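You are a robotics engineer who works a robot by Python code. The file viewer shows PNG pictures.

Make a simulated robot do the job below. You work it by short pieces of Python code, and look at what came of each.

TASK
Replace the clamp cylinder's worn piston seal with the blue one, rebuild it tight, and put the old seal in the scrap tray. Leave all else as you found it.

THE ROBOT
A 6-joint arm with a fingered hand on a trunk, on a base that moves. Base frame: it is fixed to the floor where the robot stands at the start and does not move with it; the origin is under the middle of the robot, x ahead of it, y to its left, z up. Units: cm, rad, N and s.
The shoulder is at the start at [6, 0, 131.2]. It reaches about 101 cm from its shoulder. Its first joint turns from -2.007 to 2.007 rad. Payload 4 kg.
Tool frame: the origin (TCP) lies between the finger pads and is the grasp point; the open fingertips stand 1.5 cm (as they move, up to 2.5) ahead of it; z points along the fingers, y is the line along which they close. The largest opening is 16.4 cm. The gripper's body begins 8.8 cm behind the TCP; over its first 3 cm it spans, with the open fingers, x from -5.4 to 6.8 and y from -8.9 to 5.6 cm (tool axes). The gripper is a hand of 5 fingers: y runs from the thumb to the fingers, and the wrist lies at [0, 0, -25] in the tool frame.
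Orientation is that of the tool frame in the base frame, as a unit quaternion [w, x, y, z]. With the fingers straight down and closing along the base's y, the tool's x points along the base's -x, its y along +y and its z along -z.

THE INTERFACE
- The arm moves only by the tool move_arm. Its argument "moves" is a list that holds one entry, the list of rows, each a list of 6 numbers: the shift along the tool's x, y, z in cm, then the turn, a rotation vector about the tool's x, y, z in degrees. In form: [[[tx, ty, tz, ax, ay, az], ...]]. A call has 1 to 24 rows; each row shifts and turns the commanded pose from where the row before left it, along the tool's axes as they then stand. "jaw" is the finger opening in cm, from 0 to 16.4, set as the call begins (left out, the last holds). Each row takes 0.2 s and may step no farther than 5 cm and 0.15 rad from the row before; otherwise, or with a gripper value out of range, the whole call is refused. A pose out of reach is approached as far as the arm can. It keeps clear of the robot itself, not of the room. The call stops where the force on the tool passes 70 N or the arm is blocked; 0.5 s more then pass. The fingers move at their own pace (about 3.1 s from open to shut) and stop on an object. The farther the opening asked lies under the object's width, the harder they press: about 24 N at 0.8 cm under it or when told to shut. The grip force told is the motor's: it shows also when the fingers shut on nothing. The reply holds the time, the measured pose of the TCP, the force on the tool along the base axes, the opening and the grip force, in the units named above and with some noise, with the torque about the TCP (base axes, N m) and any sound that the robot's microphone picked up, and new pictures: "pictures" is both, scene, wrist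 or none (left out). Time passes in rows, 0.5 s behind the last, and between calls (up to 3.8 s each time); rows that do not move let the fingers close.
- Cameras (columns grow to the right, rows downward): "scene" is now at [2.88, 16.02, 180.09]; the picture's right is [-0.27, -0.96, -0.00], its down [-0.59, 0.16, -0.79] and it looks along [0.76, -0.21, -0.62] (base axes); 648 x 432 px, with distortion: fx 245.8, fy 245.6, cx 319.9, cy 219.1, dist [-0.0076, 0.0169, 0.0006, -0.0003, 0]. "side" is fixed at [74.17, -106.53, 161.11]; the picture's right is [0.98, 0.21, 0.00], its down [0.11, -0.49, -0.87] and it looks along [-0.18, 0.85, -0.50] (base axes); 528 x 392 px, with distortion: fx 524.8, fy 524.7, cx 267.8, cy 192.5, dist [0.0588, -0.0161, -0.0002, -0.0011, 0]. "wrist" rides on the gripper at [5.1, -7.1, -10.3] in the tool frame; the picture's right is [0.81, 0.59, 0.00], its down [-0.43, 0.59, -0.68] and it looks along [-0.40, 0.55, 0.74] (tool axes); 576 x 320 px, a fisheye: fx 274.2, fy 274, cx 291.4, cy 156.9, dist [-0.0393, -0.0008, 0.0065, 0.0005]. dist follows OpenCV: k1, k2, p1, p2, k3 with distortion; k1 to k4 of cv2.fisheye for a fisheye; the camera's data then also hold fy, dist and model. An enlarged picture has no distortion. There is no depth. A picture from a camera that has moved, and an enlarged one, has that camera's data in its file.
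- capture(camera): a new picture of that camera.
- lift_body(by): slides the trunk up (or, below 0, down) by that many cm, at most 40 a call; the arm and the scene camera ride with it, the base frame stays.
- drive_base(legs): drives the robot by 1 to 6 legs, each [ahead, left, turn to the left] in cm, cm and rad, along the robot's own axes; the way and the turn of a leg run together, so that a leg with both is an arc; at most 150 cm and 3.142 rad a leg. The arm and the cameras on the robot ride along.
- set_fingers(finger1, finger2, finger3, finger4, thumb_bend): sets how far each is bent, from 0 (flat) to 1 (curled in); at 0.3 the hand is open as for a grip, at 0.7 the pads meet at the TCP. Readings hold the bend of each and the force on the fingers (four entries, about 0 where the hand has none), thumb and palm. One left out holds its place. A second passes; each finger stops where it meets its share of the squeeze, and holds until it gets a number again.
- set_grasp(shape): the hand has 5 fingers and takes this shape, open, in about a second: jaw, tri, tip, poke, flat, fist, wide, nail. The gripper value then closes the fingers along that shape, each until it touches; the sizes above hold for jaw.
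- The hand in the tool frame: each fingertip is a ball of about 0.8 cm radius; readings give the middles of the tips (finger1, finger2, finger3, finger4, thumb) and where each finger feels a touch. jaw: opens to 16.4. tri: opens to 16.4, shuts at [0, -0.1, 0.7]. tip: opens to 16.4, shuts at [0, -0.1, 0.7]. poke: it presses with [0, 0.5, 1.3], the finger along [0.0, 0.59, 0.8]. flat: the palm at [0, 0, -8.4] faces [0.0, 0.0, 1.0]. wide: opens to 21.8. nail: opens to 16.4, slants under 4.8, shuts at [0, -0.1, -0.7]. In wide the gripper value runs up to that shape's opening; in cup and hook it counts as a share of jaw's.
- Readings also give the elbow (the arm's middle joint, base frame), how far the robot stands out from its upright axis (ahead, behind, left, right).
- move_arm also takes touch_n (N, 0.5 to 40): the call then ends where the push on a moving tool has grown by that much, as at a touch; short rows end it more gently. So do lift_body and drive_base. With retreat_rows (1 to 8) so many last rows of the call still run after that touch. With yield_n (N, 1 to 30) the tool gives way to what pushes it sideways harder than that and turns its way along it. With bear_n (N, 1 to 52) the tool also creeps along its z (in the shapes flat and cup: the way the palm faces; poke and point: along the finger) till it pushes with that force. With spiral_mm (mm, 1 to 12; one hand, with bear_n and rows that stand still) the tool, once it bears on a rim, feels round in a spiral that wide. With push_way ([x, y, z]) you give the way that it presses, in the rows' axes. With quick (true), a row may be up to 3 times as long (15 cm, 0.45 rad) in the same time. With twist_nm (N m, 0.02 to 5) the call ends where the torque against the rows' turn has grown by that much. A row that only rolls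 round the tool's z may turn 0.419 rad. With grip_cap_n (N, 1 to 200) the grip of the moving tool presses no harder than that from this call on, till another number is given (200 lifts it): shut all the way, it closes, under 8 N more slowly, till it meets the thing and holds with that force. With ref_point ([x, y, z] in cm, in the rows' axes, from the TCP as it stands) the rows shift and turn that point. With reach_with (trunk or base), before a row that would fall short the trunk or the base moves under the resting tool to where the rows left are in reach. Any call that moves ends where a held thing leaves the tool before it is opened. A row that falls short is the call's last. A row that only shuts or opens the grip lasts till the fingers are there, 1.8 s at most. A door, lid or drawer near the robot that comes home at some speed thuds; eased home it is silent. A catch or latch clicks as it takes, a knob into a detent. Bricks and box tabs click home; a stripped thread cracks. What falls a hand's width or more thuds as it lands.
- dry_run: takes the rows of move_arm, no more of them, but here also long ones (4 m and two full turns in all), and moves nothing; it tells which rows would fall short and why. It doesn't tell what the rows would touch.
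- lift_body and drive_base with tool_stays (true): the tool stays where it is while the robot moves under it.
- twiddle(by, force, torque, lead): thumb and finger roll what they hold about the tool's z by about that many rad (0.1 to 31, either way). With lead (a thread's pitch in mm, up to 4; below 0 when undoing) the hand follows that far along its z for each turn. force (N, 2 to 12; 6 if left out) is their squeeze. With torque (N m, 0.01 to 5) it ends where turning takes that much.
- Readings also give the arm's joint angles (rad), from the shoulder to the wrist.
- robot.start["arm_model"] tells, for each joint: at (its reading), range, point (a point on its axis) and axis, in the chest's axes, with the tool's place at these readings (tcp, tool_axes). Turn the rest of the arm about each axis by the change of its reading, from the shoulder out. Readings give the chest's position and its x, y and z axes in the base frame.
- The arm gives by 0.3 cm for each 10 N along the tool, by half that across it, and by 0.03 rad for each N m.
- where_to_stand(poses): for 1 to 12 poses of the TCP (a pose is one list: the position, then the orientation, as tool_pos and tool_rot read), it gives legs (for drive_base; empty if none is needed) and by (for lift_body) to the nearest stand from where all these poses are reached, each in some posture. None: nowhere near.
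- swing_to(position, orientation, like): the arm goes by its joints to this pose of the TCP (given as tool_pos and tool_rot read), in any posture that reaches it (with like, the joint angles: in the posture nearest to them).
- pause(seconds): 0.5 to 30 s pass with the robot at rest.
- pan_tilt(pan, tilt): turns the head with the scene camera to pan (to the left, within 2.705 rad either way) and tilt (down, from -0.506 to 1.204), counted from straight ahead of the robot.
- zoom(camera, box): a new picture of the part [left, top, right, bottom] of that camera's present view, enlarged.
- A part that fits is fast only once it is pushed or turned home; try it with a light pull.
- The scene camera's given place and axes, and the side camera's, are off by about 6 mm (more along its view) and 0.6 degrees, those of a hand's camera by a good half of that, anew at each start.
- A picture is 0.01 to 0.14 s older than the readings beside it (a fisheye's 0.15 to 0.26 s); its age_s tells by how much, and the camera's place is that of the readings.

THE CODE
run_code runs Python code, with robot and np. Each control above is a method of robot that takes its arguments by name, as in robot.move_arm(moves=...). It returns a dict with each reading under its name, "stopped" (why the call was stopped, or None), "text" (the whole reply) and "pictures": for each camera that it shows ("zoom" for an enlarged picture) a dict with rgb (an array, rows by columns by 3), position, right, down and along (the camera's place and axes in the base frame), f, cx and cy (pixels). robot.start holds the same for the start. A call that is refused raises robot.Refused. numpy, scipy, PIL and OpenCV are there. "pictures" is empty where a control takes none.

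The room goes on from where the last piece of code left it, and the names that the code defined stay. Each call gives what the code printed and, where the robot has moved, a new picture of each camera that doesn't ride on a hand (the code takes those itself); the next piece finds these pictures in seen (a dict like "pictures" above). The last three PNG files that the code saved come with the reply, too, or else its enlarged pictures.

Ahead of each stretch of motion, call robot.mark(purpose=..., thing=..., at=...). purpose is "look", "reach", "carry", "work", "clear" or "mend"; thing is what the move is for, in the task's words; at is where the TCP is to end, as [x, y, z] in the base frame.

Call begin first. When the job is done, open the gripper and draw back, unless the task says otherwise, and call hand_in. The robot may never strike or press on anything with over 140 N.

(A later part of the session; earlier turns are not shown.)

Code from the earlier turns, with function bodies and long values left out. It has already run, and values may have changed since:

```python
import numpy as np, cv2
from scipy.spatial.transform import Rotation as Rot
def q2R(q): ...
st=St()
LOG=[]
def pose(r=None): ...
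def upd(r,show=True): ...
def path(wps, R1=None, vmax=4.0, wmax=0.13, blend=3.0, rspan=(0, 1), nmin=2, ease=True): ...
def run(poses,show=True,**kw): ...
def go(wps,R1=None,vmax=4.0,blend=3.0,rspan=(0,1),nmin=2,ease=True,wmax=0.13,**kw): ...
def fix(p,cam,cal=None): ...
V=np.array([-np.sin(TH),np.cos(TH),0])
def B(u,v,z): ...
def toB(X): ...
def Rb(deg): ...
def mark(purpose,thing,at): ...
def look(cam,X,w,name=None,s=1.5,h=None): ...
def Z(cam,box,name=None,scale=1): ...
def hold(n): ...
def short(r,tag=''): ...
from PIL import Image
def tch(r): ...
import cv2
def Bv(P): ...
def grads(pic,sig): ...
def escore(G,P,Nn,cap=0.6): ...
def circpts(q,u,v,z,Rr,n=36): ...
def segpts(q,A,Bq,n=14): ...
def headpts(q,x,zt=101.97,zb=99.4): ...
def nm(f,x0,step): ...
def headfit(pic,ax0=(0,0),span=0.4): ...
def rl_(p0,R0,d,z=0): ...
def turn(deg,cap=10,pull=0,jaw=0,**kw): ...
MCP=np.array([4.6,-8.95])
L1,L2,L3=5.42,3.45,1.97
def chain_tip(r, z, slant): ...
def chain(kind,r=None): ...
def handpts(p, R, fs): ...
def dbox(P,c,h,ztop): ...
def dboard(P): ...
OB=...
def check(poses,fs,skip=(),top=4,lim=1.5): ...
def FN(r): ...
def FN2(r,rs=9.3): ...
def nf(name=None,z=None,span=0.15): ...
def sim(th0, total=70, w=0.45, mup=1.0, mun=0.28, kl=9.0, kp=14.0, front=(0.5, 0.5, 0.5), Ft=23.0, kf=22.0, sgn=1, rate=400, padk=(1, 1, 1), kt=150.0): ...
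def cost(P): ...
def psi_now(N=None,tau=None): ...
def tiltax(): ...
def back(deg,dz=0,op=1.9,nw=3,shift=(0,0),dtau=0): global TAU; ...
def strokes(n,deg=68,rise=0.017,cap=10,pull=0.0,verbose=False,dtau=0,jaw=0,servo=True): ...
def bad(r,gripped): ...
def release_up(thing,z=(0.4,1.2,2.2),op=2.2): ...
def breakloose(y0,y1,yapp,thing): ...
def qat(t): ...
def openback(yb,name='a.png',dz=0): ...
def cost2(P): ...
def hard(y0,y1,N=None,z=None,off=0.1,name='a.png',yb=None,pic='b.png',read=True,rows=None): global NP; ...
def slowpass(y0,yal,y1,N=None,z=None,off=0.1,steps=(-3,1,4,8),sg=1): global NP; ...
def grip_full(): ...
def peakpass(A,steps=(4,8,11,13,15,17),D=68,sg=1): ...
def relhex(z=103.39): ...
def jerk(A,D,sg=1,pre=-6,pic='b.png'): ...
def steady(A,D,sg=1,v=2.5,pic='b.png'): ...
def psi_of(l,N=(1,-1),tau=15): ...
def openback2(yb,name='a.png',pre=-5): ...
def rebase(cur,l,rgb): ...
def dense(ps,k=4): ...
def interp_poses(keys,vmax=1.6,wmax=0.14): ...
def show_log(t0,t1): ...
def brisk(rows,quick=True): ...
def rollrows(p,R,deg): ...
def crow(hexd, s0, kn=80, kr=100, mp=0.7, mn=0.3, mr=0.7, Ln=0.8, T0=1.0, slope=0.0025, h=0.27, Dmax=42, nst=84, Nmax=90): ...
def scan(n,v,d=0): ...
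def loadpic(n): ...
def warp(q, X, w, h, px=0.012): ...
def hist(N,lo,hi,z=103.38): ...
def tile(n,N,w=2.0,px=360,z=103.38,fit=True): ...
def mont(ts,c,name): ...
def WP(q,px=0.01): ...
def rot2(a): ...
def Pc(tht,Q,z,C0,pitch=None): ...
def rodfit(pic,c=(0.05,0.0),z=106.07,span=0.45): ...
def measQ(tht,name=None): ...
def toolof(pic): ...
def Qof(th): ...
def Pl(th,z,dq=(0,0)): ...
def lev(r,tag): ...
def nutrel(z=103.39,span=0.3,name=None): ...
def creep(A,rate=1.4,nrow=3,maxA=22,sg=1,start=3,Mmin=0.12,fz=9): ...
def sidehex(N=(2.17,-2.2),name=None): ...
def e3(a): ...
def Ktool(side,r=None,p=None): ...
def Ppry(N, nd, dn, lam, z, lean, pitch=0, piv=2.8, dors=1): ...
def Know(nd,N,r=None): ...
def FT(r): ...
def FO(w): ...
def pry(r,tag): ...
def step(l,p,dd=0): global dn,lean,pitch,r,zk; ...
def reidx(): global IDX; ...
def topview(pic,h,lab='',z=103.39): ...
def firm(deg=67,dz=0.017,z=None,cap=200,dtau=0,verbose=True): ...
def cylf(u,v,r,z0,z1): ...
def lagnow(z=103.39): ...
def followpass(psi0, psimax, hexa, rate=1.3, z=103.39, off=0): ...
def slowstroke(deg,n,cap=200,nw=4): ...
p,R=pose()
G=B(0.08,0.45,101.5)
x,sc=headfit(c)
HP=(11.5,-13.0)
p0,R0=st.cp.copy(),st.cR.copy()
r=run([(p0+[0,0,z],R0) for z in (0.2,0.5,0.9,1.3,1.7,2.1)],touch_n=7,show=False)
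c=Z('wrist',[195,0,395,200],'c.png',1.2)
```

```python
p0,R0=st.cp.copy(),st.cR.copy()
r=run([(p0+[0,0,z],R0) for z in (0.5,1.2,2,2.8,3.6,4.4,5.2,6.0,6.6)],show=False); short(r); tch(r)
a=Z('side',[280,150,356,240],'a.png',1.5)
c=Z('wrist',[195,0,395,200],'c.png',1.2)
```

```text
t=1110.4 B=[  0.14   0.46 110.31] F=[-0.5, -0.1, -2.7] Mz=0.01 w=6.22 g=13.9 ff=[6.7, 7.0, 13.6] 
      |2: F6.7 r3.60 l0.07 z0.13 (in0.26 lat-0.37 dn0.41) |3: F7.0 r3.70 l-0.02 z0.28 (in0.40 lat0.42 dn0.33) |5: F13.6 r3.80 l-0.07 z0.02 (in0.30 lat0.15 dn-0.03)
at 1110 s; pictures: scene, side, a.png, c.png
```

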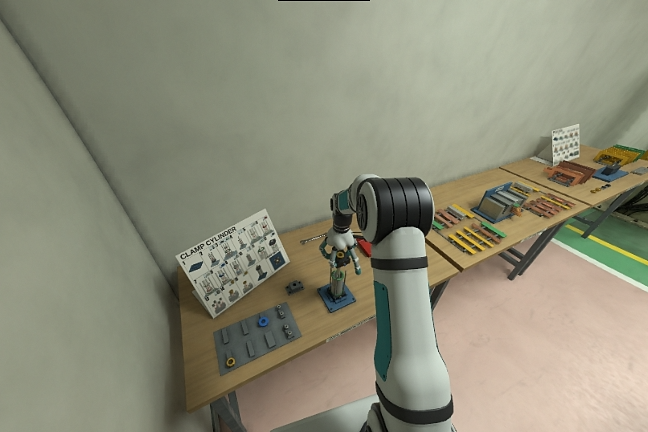

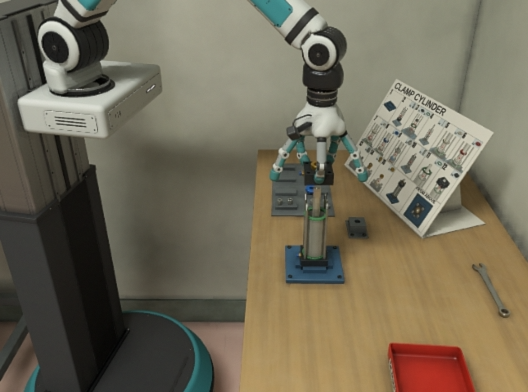

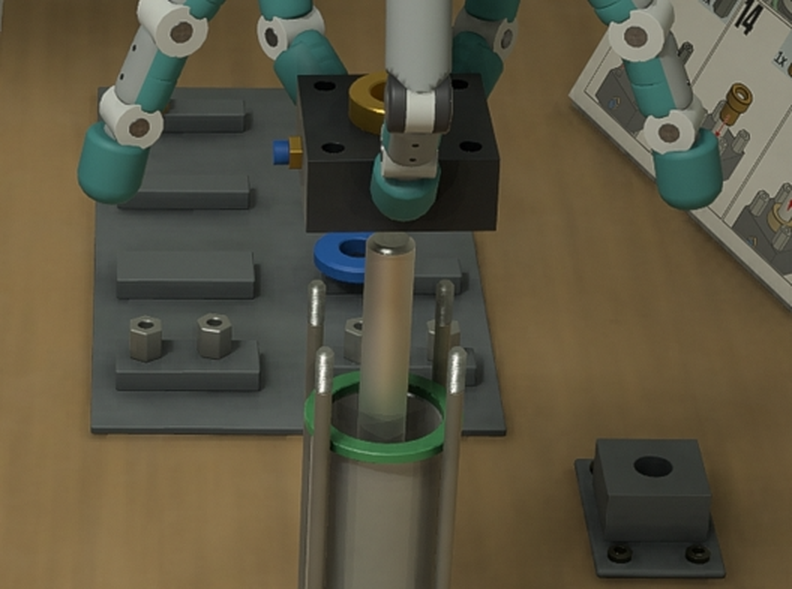

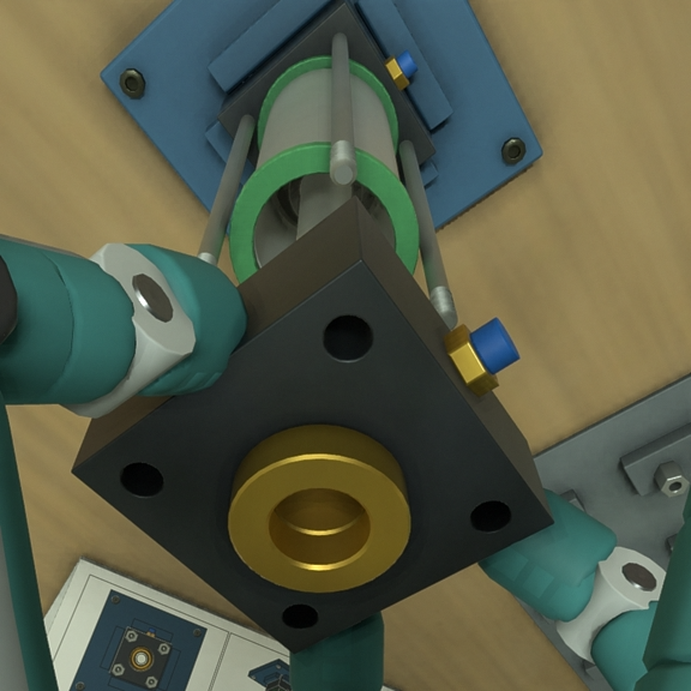

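```python
OB.pop('head'); OB.pop('bush')
for k in list(OB):
    if k.startswith('stud'): OB.pop(k)
for su in (1,-1):
    for sv_ in (1,-1): OB[f'tie{su:+d}{sv_:+d}']=cylf(2.16*su,2.16*sv_,0.3,88.5,103.22)
OB['rod']=cylf(0,0,0.8,88.5,106.07); OB['tube']=cylf(0,0,2.25,88.9,99.05); OB['oring']=cylf(0,0,2.65,99.05,99.45)
ps_=path([B(6,-6,111),B(HP[0],HP[1]+0.4,104),B(HP[0],HP[1]+0.4,88.6)],vmax=3.5,blend=[4,5]); print(len(ps_))
if check(dense(ps_,2),FN2(3.7,9.9),top=4)>0.5:
    r=run(ps_,show=False); short(r)
    R0=st.cR.copy(); r=run([(B(HP[0],HP[1]+0.4,z),R0) for z in (88.1,87.7,87.4,87.15,86.95,86.75,86.55)],touch_n=2.5,show=False); short(r); tch(r); print(r['moment'])
    a=look('side',B(HP[0],HP[1],87),60,'a.png',1.3)
```

```text
13
  clear: > 1.5
 t=1114.1 B=[ 11.65 -12.46  88.83] F=[0.1, 0.7, -1.7] Mz=0.01 w=6.29 g=14.2 ff=[6.9, 7.1, 13.8] 
 t=1115.5 B=[ 11.6  -12.44  87.7 ] F=[-1.5, -0.6, -1.0] Mz=0.02 w=6.29 g=14.6 ff=[7.3, 7.2, 14.5] stopped in row 5: the force on the tool changed by as much as was asked; the commanded pose now lies on the row's line, as far along as the tool got
      |2: F7.3 r3.61 l-0.05 z0.09 (in0.33 lat-0.40 dn0.38) |3: F7.2 r3.73 l0.06 z0.21 (in0.30 lat0.34 dn0.30) |5: F14.5 r3.78 l0.00 z0.13 (in0.25 lat0.02 dn-0.05)
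[0.04, 0.0, 0.02]
at 1115 s; pictures: scene, side, a.png
```

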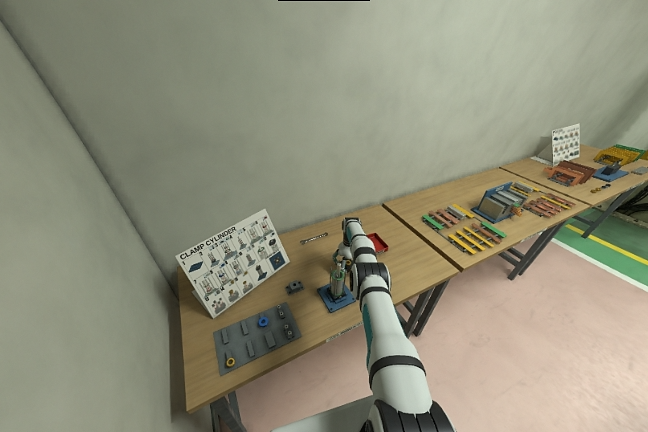

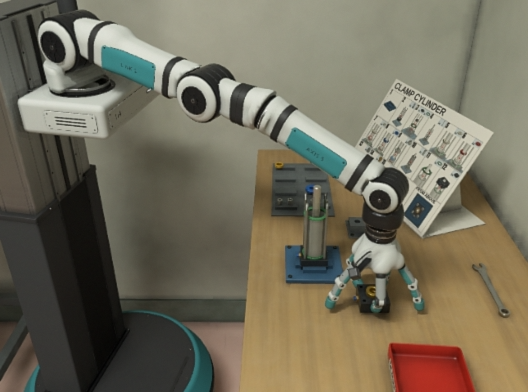

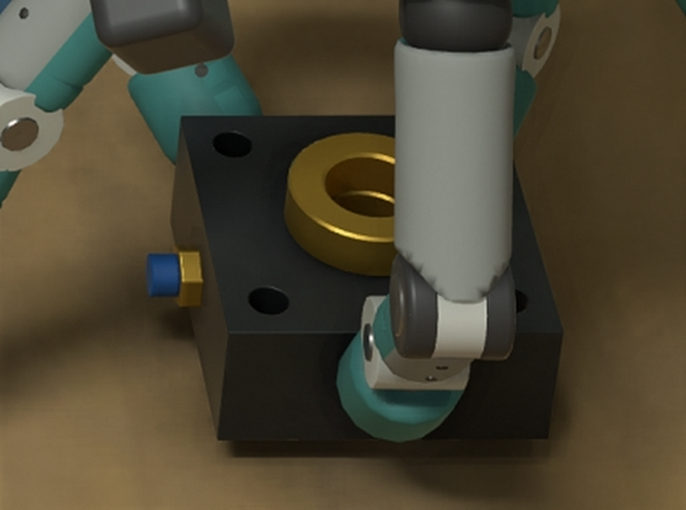

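```python
R0=st.cR.copy()
r=run([(st.cp+[0,0,-0.12],R0)]+[(st.cp+[0,0,-0.12],R0)]*2,show=False); short(r); print(r['moment'])
if r['force'][2]>-1.2:
    mark('clear','cylinder head',st.cp+[0,0,5])
    r=run(hold(2)+[(st.cp+[0,0,z],R0) for z in (0.6,1.8,3.4,5)],jaw=8.4,show=False); short(r)
    a=look('side',B(HP[0],HP[1],87),60,'a.png',1.3)
    c=Z('wrist',[195,0,395,200],'c.png',1.2)
```

```text
t=1116.1 B=[ 11.62 -12.43  87.7 ] F=[-0.6, -1.4, -1.0] Mz=-0.03 w=6.29 g=14.0 ff=[7.1, 7.1, 14.3] 
[0.01, 0.02, -0.03]
 t=1118.8 B=[ 11.49 -12.5   92.59] F=[-0.8, -0.5, -0.1] Mz=0.02 w=8.32 g=0.0 ff=[0.0, 0.0, 0.0]
at 1119 s; pictures: scene, side, a.png, c.png
```

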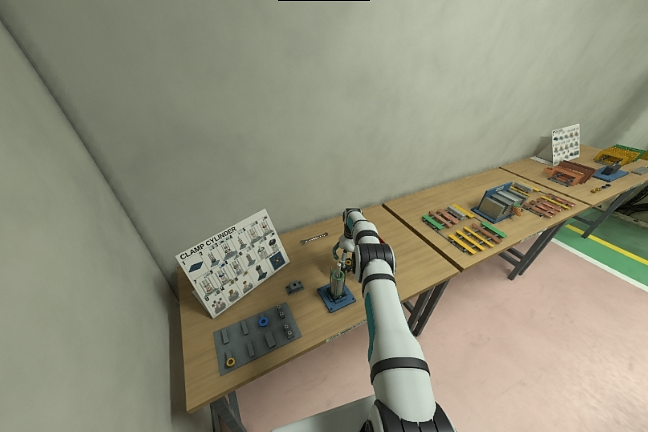

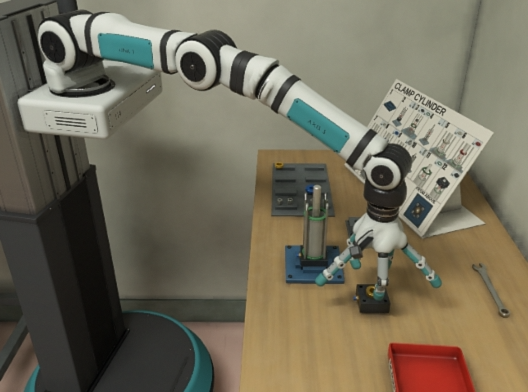

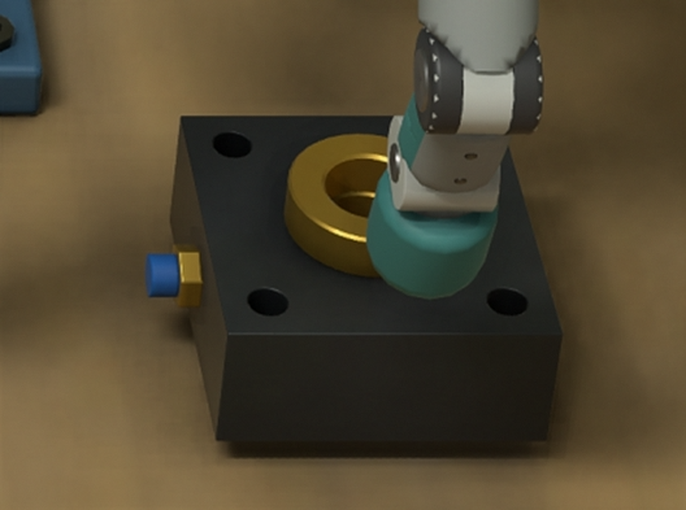

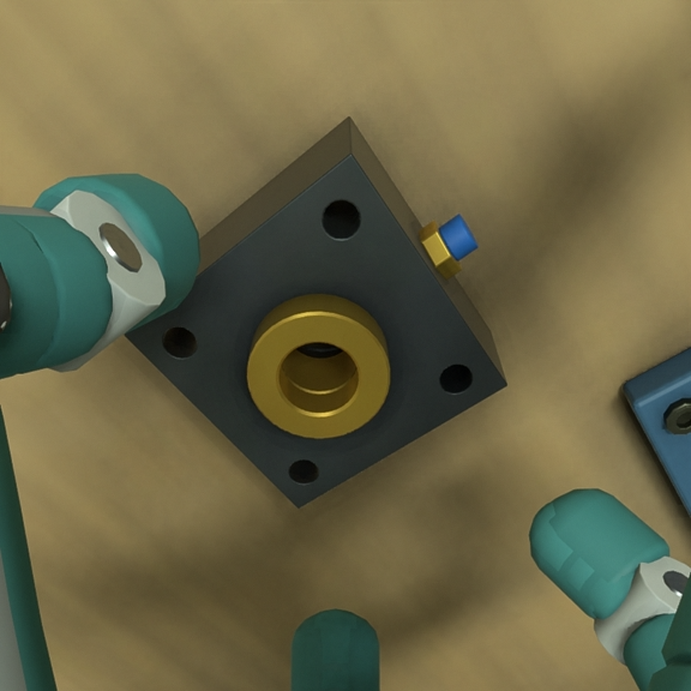

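```python
def headfit3(pics,x0):
    qs=[fix(p,p['cam']) for p in pics]
    def sc(x,Gs,cap): return -sum(escore(G,*headpts(q,np.array([x[0],x[1],x[2]]),x[3],x[3]-2.57)[:2],cap) for q,G in zip(qs,Gs))
    Gs=[grads(p,2.5) for p in pics]; S=sorted((sc((x0[0]+du,x0[1]+dv,0,x0[2]+dz),Gs,0.2),x0[0]+du,x0[1]+dv,0,x0[2]+dz) for du in np.arange(-.4,.41,.1) for dv in np.arange(-.4,.41,.1) for dz in np.arange(-.4,.41,.1))
    Gs=[grads(p,1.3) for p in pics]; o=min((nm(lambda x:sc(x,Gs,0.3),s[1:],0.04) for s in S[:4]),key=lambda o:o.fun); return o.x,-o.fun
x,s_=headfit3([a,c],(11.5,-12.9,88.2)); print(x,s_); HEADP=x.copy()
OB['headP']=lambda P: dbox(P,(HEADP[0],HEADP[1]),2.95,2.95,88.3) if False else cylf(HEADP[0],HEADP[1],4.2,84.9,89.3)(P)
a=Z('side',[296,180,340,226],'a.png',1.6)
b=Z('side',[292,236,340,276],'b.png',1.6)
print(MCP,L1,L2)
```

```text
[ 11.438 -13.2     0.043  88.113] 0.432070731927145
[ 4.6  -8.95] 5.42 3.45
at 1119 s; pictures: a.png, b.png
```

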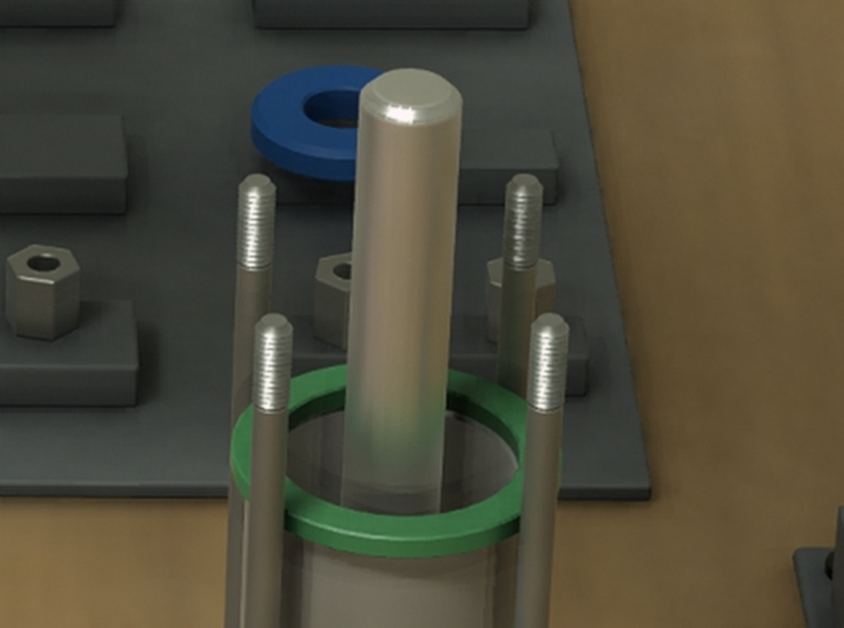

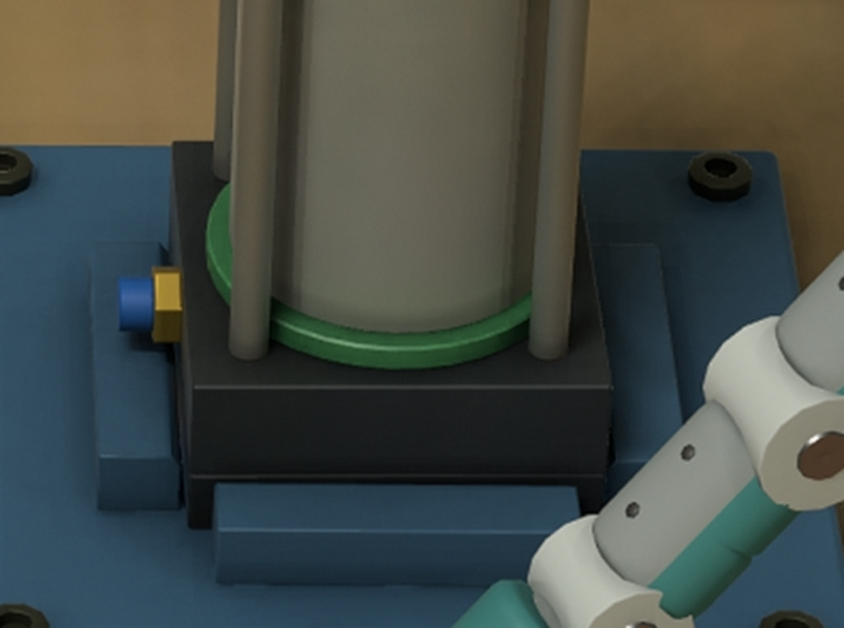

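```python
def FA(rt,rf,ro=None):
    o=chain('out') if ro is None else chain('tip',ro); return [o,chain('tip',rf),chain('tip',rf),o,chain('tip',rt)]
bend=lambda r:0.3+(9-r)/20.5
OB['oring']=cylf(0,0,2.65,99.05,99.45)
for zt in (98.3,98.6):
    print(zt); check([(B(0,1.6,z),Rb(0)) for z in np.arange(zt,108,0.4)],FA(5.6,2.45),top=6); check([(B(0,1.6,zt),Rb(0))],FA(4.55,1.5),top=7)
print(FA(4.55,1.5)[4],FA(4.55,1.5)[1])
ps_=path([st.cp+[0,0,10],B(5,-5,110),B(0.05,1.6,108.5)],Rb(0),vmax=4.0,blend=[5,4]); print(len(ps_)); check(dense(ps_,2),FO(8.4),top=4)
```

```text
98.3
  clear: [('oring', 0.39, 'f2', 4), ('tie+1+1', 0.47, 'f3', 0), ('tie-1+1', 0.47, 'f2', 0), ('rod', 0.63, 'palm', 0), ('tube', 0.79, 'f2', 0)]
  clear: [('tube', -0.12, 'f3', 0), ('oring', 0.19, 'f5', 0), ('tie+1+1', 0.3, 'f3', 0), ('tie-1+1', 0.3, 'f2', 0), ('rod', 0.63, 'palm', 0), ('tie+1-1', 1.18, 'f5', 0), ('tie-1-1', 1.18, 'f5', 0)]
98.6
  clear: [('oring', 0.39, 'f2', 3), ('tie+1+1', 0.47, 'f3', 0), ('tie-1+1', 0.47, 'f2', 0), ('tube', 0.79, 'f2', 0), ('rod', 0.93, 'palm', 0)]
  clear: [('tube', -0.12, 'f3', 0), ('oring', 0.04, 'f5', 0), ('tie+1+1', 0.3, 'f3', 0), ('tie-1+1', 0.3, 'f2', 0), ('rod', 0.93, 'palm', 0), ('tie+1-1', 1.18, 'f5', 0), ('tie-1-1', 1.18, 'f5', 0)]
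[array([ 4.6 , -8.95]), array([ 7.037, -4.109]), array([ 5.566, -0.988]), array([4.55, 0.7 ])] [array([ 4.6 , -8.95]), array([ 4.733, -3.532]), array([ 3.044, -0.523]), array([1.5, 0.7])]
10
  clear: > 1.5
at 1119 s; pictures: none, as the robot has not moved
```

```python
mark('reach','cylinder tube',B(0,1.6,98.3))
r=run(ps_,jaw=7.5,show=False); short(r)
r=upd(robot.set_fingers(finger2=bend(2.45),finger3=bend(2.45),thumb_bend=bend(5.6)),False); short(r); print(r['fingertips'],r['bend'])
cw=Z('wrist',[185,0,385,200],'a.png',1.5); cs=Z('side',[296,180,340,226],None)
def multifit(pics,curves,x0,step,grid=None,cap=(0.3,0.5),sig=(2.5,1.3),name=None):
    # curves(q,x)->list of (P,N); fit x in all pictures
    qs=[fix(p,p['cam']) for p in pics]
    def sc(x,Gs,cp):
        t=0
        for q,G in zip(qs,Gs):
            L=curves(q,x); t-=escore(G,np.vstack([l[0] for l in L]),np.vstack([l[1] for l in L]),cp)
        return t
    Gs=[grads(p,sig[0]) for p in pics]; import itertools
    cand=[np.array(x0,float)+np.array(d) for d in itertools.product(*grid)] if grid else [np.array(x0,float)]
    S=sorted(((sc(x,Gs,cap[0]),tuple(x)) for x in cand))[:4]
    Gs=[grads(p,sig[1]) for p in pics]; o=min((nm(lambda x:sc(x,Gs,cap[1]),s[1],step) for s in S),key=lambda o:o.fun)
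    if name:
        ims=[]
        for p,q in zip(pics,qs):
            k=700/p['rgb'].shape[0]; im=cv2.resize(p['rgb'],None,fx=k,fy=k,interpolation=cv2.INTER_CUBIC)
            for l in curves(q,o.x):
                for p_ in l[0]: cv2.circle(im,tuple(np.round((p_+0.5)*k-0.5).astype(int).tolist()),1,(255,0,0),-1)
            ims.append(im)
        Image.fromarray(np.hstack(ims)).save(name)
    return o.x.round(3),round(-o.fun/len(pics),3)
g5=np.arange(-.3,.31,.1)
ring=lambda q,x:[circpts(q,x[0],x[1],x[2],2.65,72)[:2],circpts(q,x[0],x[1],x[2],2.1,60)[:2]]
print('ring',multifit([cw,cs],ring,(0,0,99.45),0.04,[g5,g5,g5],name='b.png'))
def studs(q,x,z=103.22):
    c_,s_=np.cos(x[2]*0.3),np.sin(x[2]*0.3); return [circpts(q,x[0]+c_*a-s_*b,x[1]+s_*a+c_*b,z,0.2,14)[:2] for a in(2.16,-2.16) for b in (2.16,-2.16)]
print('studs',multifit([cw],studs,(0,0,0),0.03,[g5/1.5,g5/1.5,g5/1.5],name='c.png')); print('rod',rodfit(cw),rodfit(cs),toB(toolof(cw)[0]))
```

```text
t=1121.8 B=[ -0.09   1.55 108.47] F=[0.8, -0.2, -0.4] Mz=-0.01 w=7.32 g=0.1 ff=[0.1, 0.1, 0.0] 
 t=1123.1 B=[ -0.1    1.55 108.47] F=[0.5, 0.6, 0.0] Mz=-0.05 w=10.09 g=0.0 ff=[0.1, 0.0, 0.0] 
[[11.34, -3.61, -1.17], [1.8, 2.53, 0.83], [-1.9, 2.73, 0.83], [-11.34, -3.63, -1.06], [-0.02, -5.67, 0.71]] [0.0, 0.59, 0.57, 0.0, 0.46]
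ring (array([ 0.099,  0.122, 99.35 ]), np.float64(0.293))
studs (array([-0.171, -0.272,  0.02 ]), np.float64(0.373))
rod (array([0.095, 0.174]), np.float64(0.4072215159042744)) (array([ 0.45 , -0.055]), np.float64(0.45616989076761427)) [ -0.074   1.672 108.437]
at 1123 s; pictures: scene, side, a.png, b.png, c.png
```

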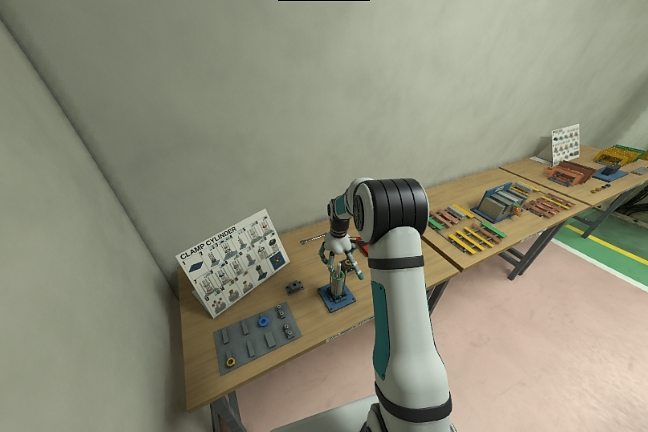

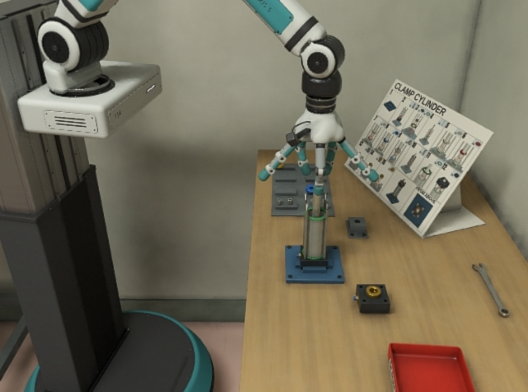

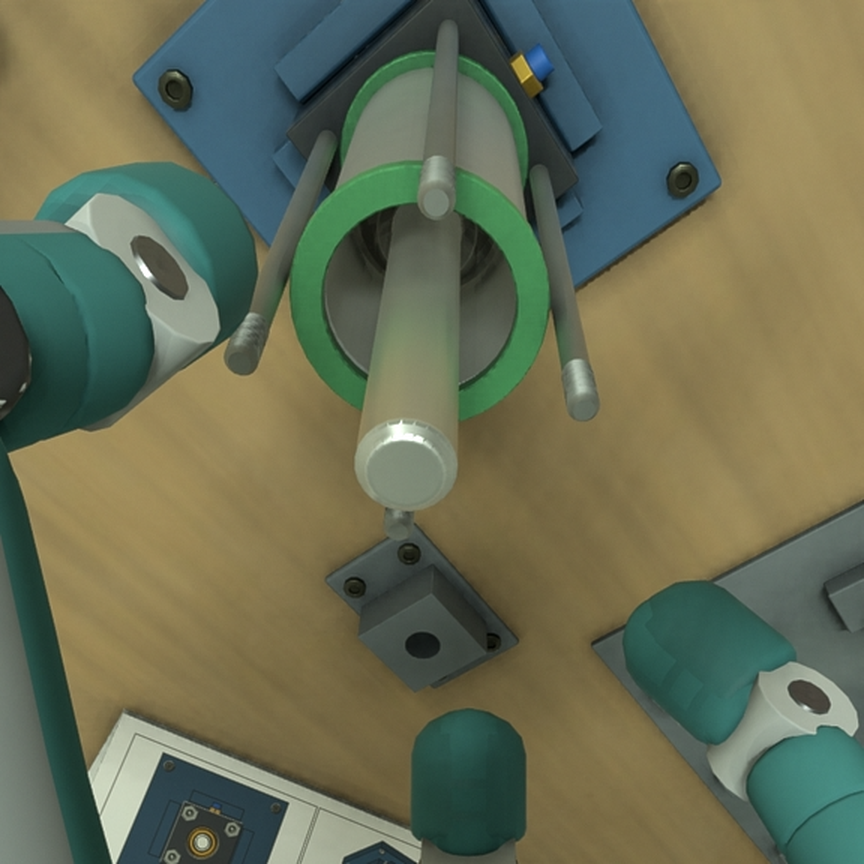

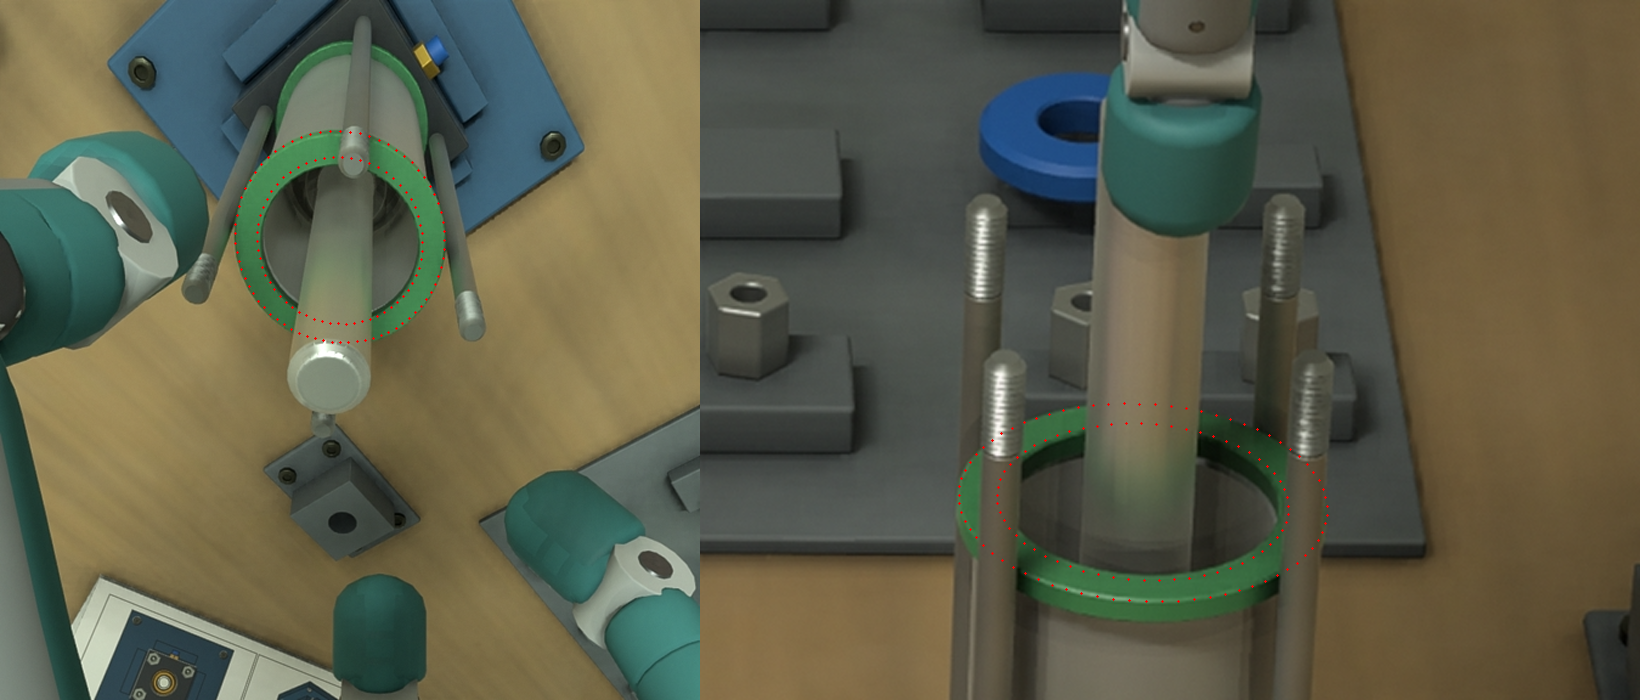

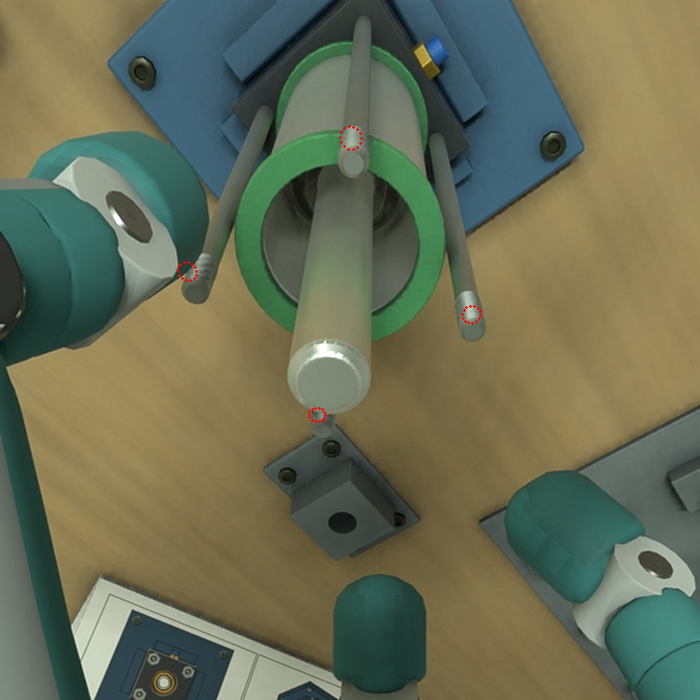

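```python
OB['oring']=cylf(0.1,0.1,2.65,98.95,99.35); OB['tube']=cylf(0.1,0.1,2.25,88.9,98.95)
st.cp=B(-0.08,1.6,108.46); R0=st.cR.copy(); GT=(0.1,1.7)
r=run([(B(GT[0],GT[1],z),R0) for z in (107.9,106.8,105.6,104.9)],show=False); short(r); print(r['fingertips'],r['bend'])
f=np.array(r['fingertips'])
if np.hypot(*f[1,:2])<2.75 and np.hypot(*f[2,:2])<2.75:
    r=run([(B(GT[0],GT[1],z),R0) for z in (104,103,102,101,100,99.2,98.6,98.3)],touch_n=2.5,show=False); short(r); tch(r); print(r['fingertips'])
cw=Z('wrist',[185,20,385,220],'a.png',1.5); cs=Z('side',[290,170,350,232],'b.png',1.5)
```

```text
t=1124.4 B=[  0.17   1.63 104.84] F=[0.0, -0.5, -0.5] Mz=0.02 w=10.09 g=0.2 ff=[0.0, 0.1, 0.0] 
[[11.34, -3.61, -1.17], [1.43, 2.01, 0.74], [-1.39, 2.02, 0.65], [-11.34, -3.63, -1.06], [-0.02, -5.67, 0.71]] [0.0, 0.62, 0.62, 0.0, 0.46]
 t=1127.4 B=[ 0.05  1.62 98.28] F=[-0.7, -0.2, 0.1] Mz=0.0 w=10.09 g=0.1 ff=[0.1, 0.0, 0.0] 
[[11.34, -3.61, -1.17], [1.43, 2.01, 0.74], [-1.39, 2.02, 0.65], [-11.34, -3.63, -1.06], [-0.02, -5.67, 0.71]]
at 1127 s; pictures: scene, side, a.png, b.png
```

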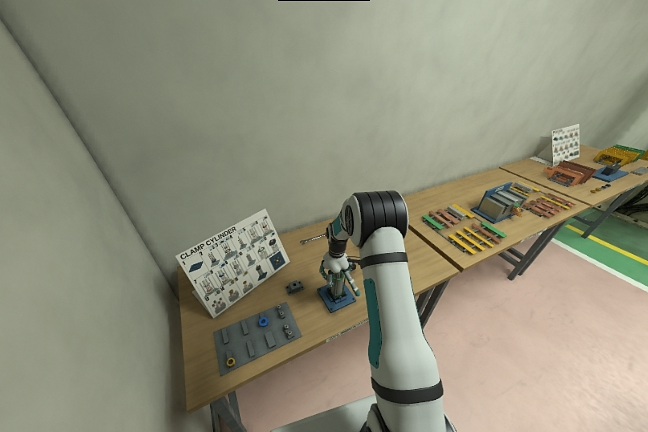

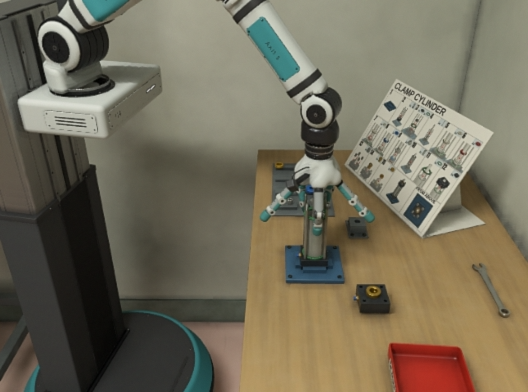

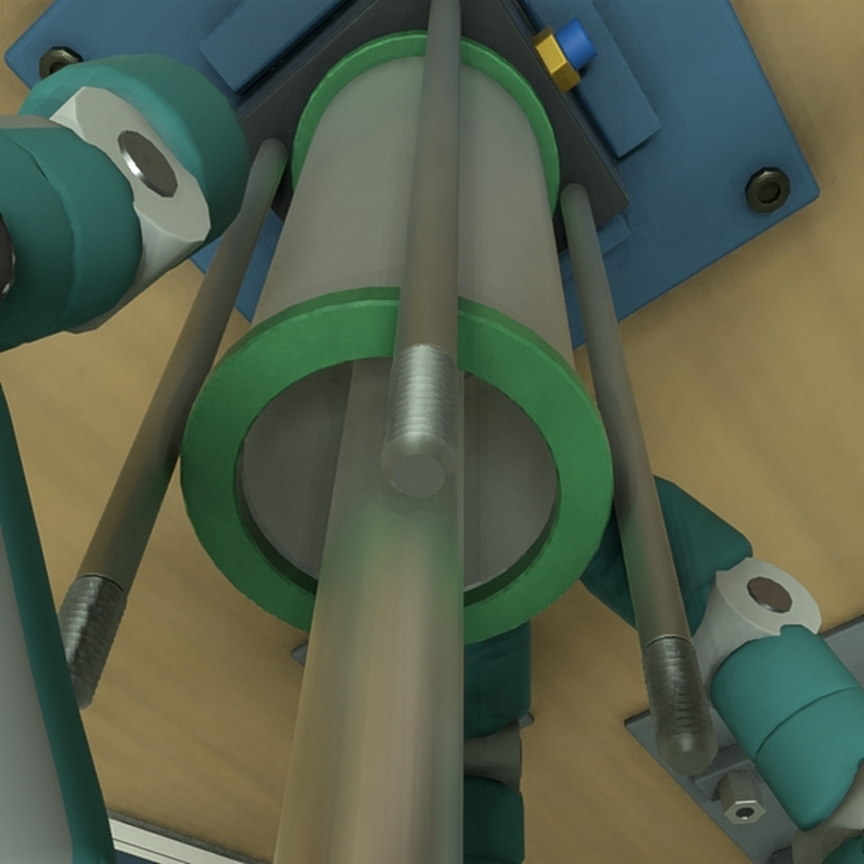

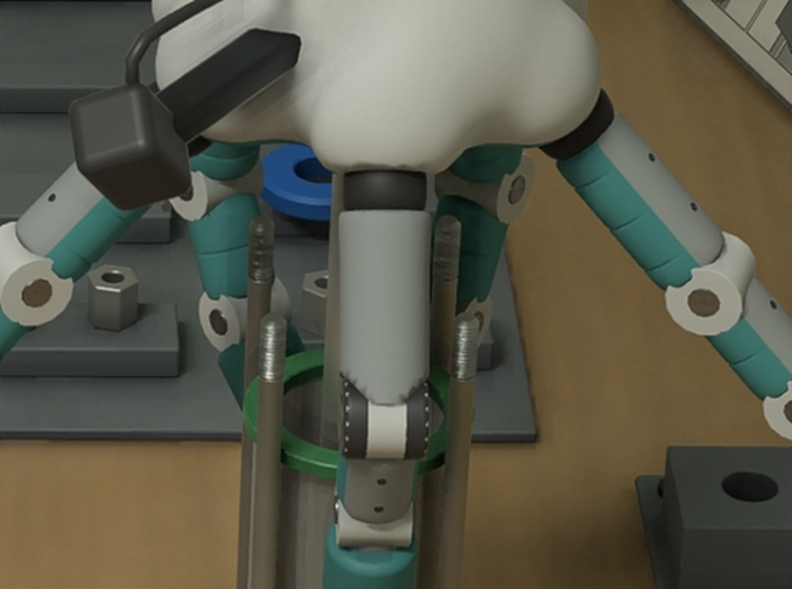

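```python
r=upd(robot.set_fingers(finger2=bend(0.85),finger3=bend(0.85),thumb_bend=bend(3.85)),False); short(r); tch(r); print(r['fingertips'],r['bend'])
cw=Z('wrist',[185,20,385,220],'a.png',1.5)
```

```text
t=1128.7 B=[ 0.08  1.43 98.5 ] F=[0.3, -2.1, 2.9] Mz=0.03 w=9.91 g=7.8 ff=[2.9, 3.3, 8.5] 
      |2: F2.9 r2.19 l0.02 z0.84 (in0.66 lat0.02 dn0.10) |3: F3.3 r2.18 l-0.13 z1.02 (in0.62 lat0.18 dn-0.02) |5: F8.5 r3.78 l0.02 z0.68 (in0.41 lat0.03 dn-0.10)
[[11.34, -3.61, -1.17], [1.27, 1.79, 0.84], [-1.17, 1.84, 1.02], [-11.34, -3.63, -1.06], [0.02, -3.78, 0.68]] [0.0, 0.62, 0.62, 0.0, 0.56]
at 1129 s; pictures: scene, side, a.png
```

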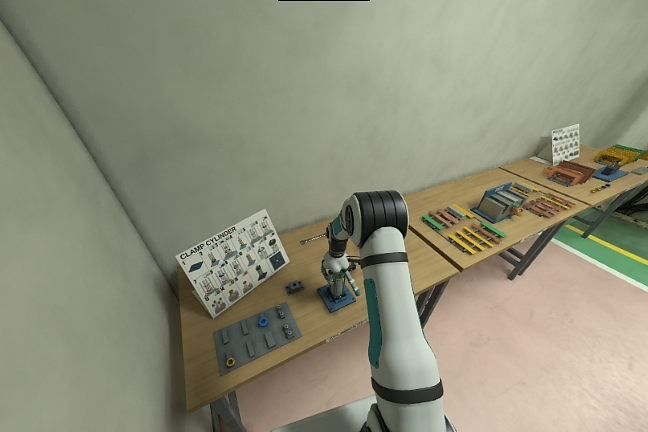

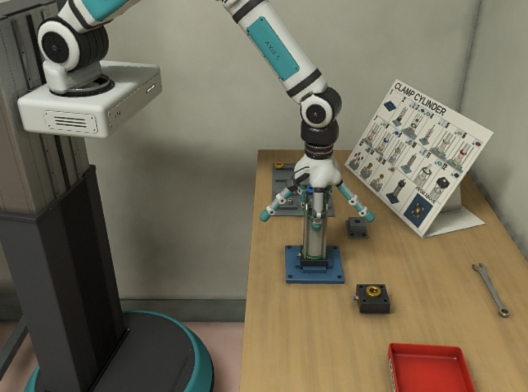

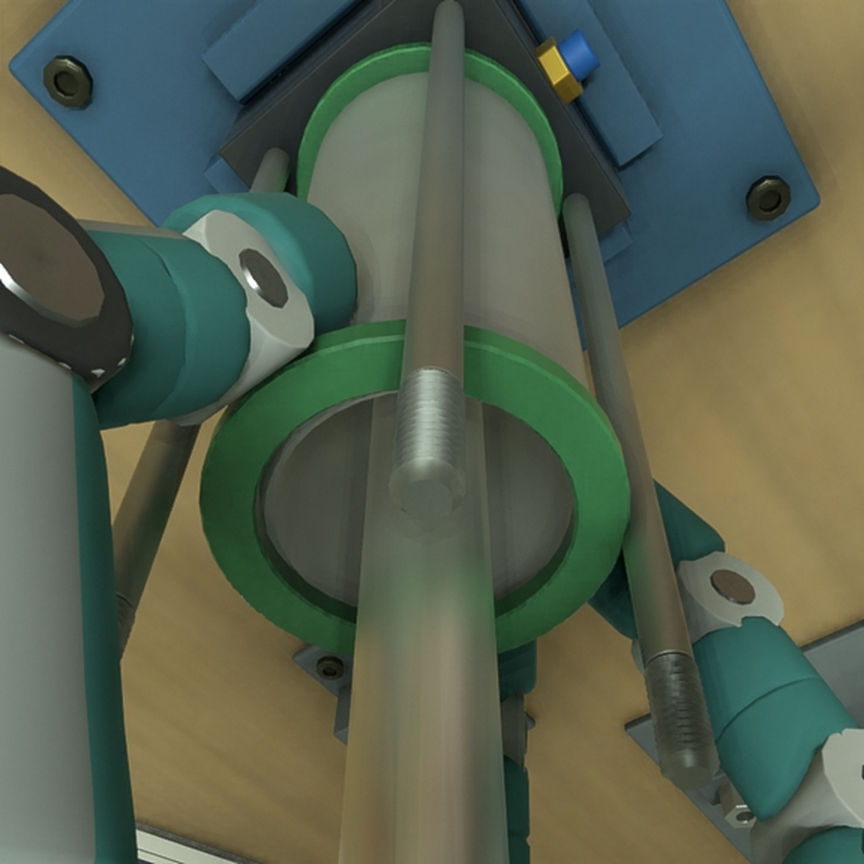

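```python
ring=lambda q,x:[circpts(q,x[0],x[1],x[2],2.65,72)[:2],circpts(q,x[0],x[1],x[2],2.07,60)[:2]]
ring2=lambda q,x:ring(q,(x[0],x[1],99.35))
g7=np.arange(-.6,.61,.1); x,s_=multifit([cw],ring2,(0.1,0.4),0.04,[g7,g7]); t=toB(toolof(cw)[0]); print('ring',x,s_,t,x-t[:2])
R0=st.cR.copy(); p0=st.cp.copy()
r=run([(p0-V*0.25,R0),(p0-V*0.55,R0)],show=False); short(r); tch(r)
cw=Z('wrist',[185,20,385,220],None); x,s_=multifit([cw],ring2,(0.1,0.1),0.04,[g7,g7],name='a.png'); t=toB(toolof(cw)[0]); print('ring',x,s_,t,x-t[:2])
```

```text
ring [0.022 0.442] 0.277 [-0.056  1.577 98.465] [ 0.078 -1.135]
 t=1130.4 B=[ 0.1   1.06 98.43] F=[-2.8, 4.8, 20.8] Mz=-0.06 w=9.91 g=0.3 ff=[0.0, 0.2, 0.0] 
ring [ 0.016 -0.445] 0.252 [ 0.206  1.019 98.211] [-0.19  -1.464]
at 1131 s; pictures: scene, side, a.png
```

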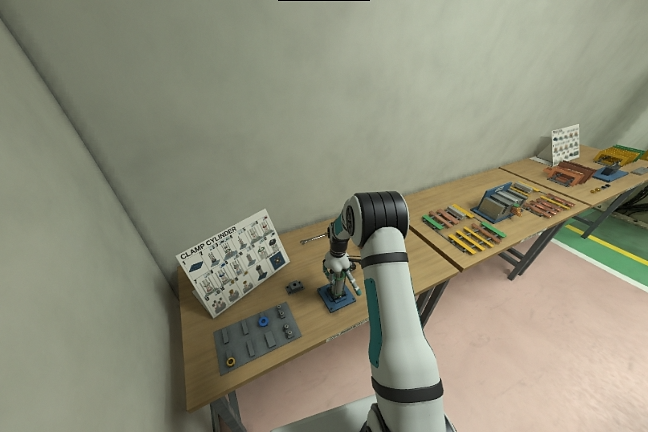

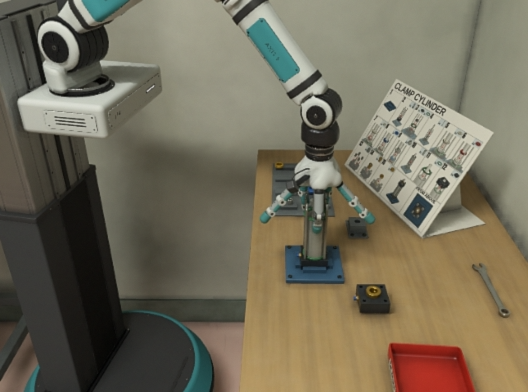

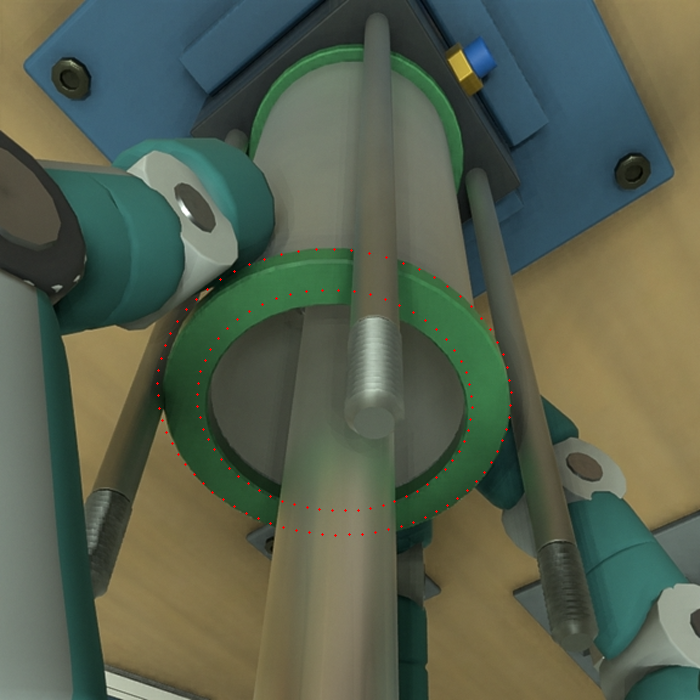

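```python
print(st.r['text'])
print(LOG[-2]['text'][:900])
cs=Z('side',[280,160,360,280],'b.png',1.6)
cw2=Z('wrist',[140,0,440,320],'c.png',1.5)
```

```text
time_s: 1130.4
tool_pos: [63.1, -8.82, 98.43]
tool_rot: [-0.001, -0.099, 0.995, 0.0]
force: [-2.8, 4.8, 20.8]
moment: [-0.06, -0.21, -0.06]
grip_width: 9.91
grasp_force: 0.3
shape: fingers
bend: [0.0, 0.64, 0.64, 0.0, 0.54]
finger forces: [0.0, 0.0, 0.2, 0.0, 0.0, 0.1]
fingertips: [[11.34, -3.61, -1.17], [1.09, 1.52, 0.94], [-0.94, 1.44, 1.02], [-11.34, -3.63, -1.06], [-0.04, -4.17, 0.71]]
joint angles: [0.154, 0.834, 0.0, 1.606, 0.0, 0.702, -1.925]
elbow: [34.34, -4.49, 151.87]
joints allow a turn about the tool's z of: [4.887, -1.047]
trunk travel left (down, up): [-84.0, 15.0]
robot x, y, heading: [0.07, 0.11, 0.001]
stands out: [76.2, 30.8, 30.8, 30.8]
chest position: [0.03, 0.1, 131.18]
chest axes: [[1.0, 0.0, -0.001], [0.0, 1.0, -0.0008], [0.001, 0.0008, 1.0]]
head pan, tilt: [-0.271, 0.661]
time_s: 1128.7
tool_pos: [63.01, -8.46, 98.5]
tool_rot: [-0.001, -0.099, 0.995, 0.0]
force: [0.3, -2.1, 2.9]
mean force: [-0.01, -0.98, 1.14]
moment: [-0.01, -0.01, 0.03]
grip_width: 9.91
grasp_force: 7.8
shape: fingers
bend: [0.0, 0.62, 0.62, 0.0, 0.56]
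finger forces: [0.0, 2.9, 3.3, 0.0, 8.5, 0.0]
fingertips: [[11.34, -3.61, -1.17], [1.27, 1.79, 0.84], [-1.17, 1.84, 1.02], [-11.34, -3.63, -1.06], [0.02, -3.78, 0.68]]
touch: [-, [0.87, 1.27, 0.94], [-0.95, 1.23, 1.0], -, [0.05, -3.37, 0.58]]
joint angles: [0.147, 0.829, 0.0, 1.62, 0.0, 0.695, -1.92]
elbow: [34.59, -4.43, 152.33]
trunk travel left (down, up): [-84.0, 15.0]
robot x, y, heading: [0.07, 0.11, 0.001]
stands out: [76.1, 30.8, 30.8, 30.8]
chest position: [0.3, 0.01, 131.17]
chest axes: [[1.0, -0.0002, -0.0017], [0.0002, 1.0, -0.0002], [0.0017, 0.0002, 1.0]]
head pan, tilt: [-0.271, 0.661]
at 1131 s; pictures: b.png, c.png
```

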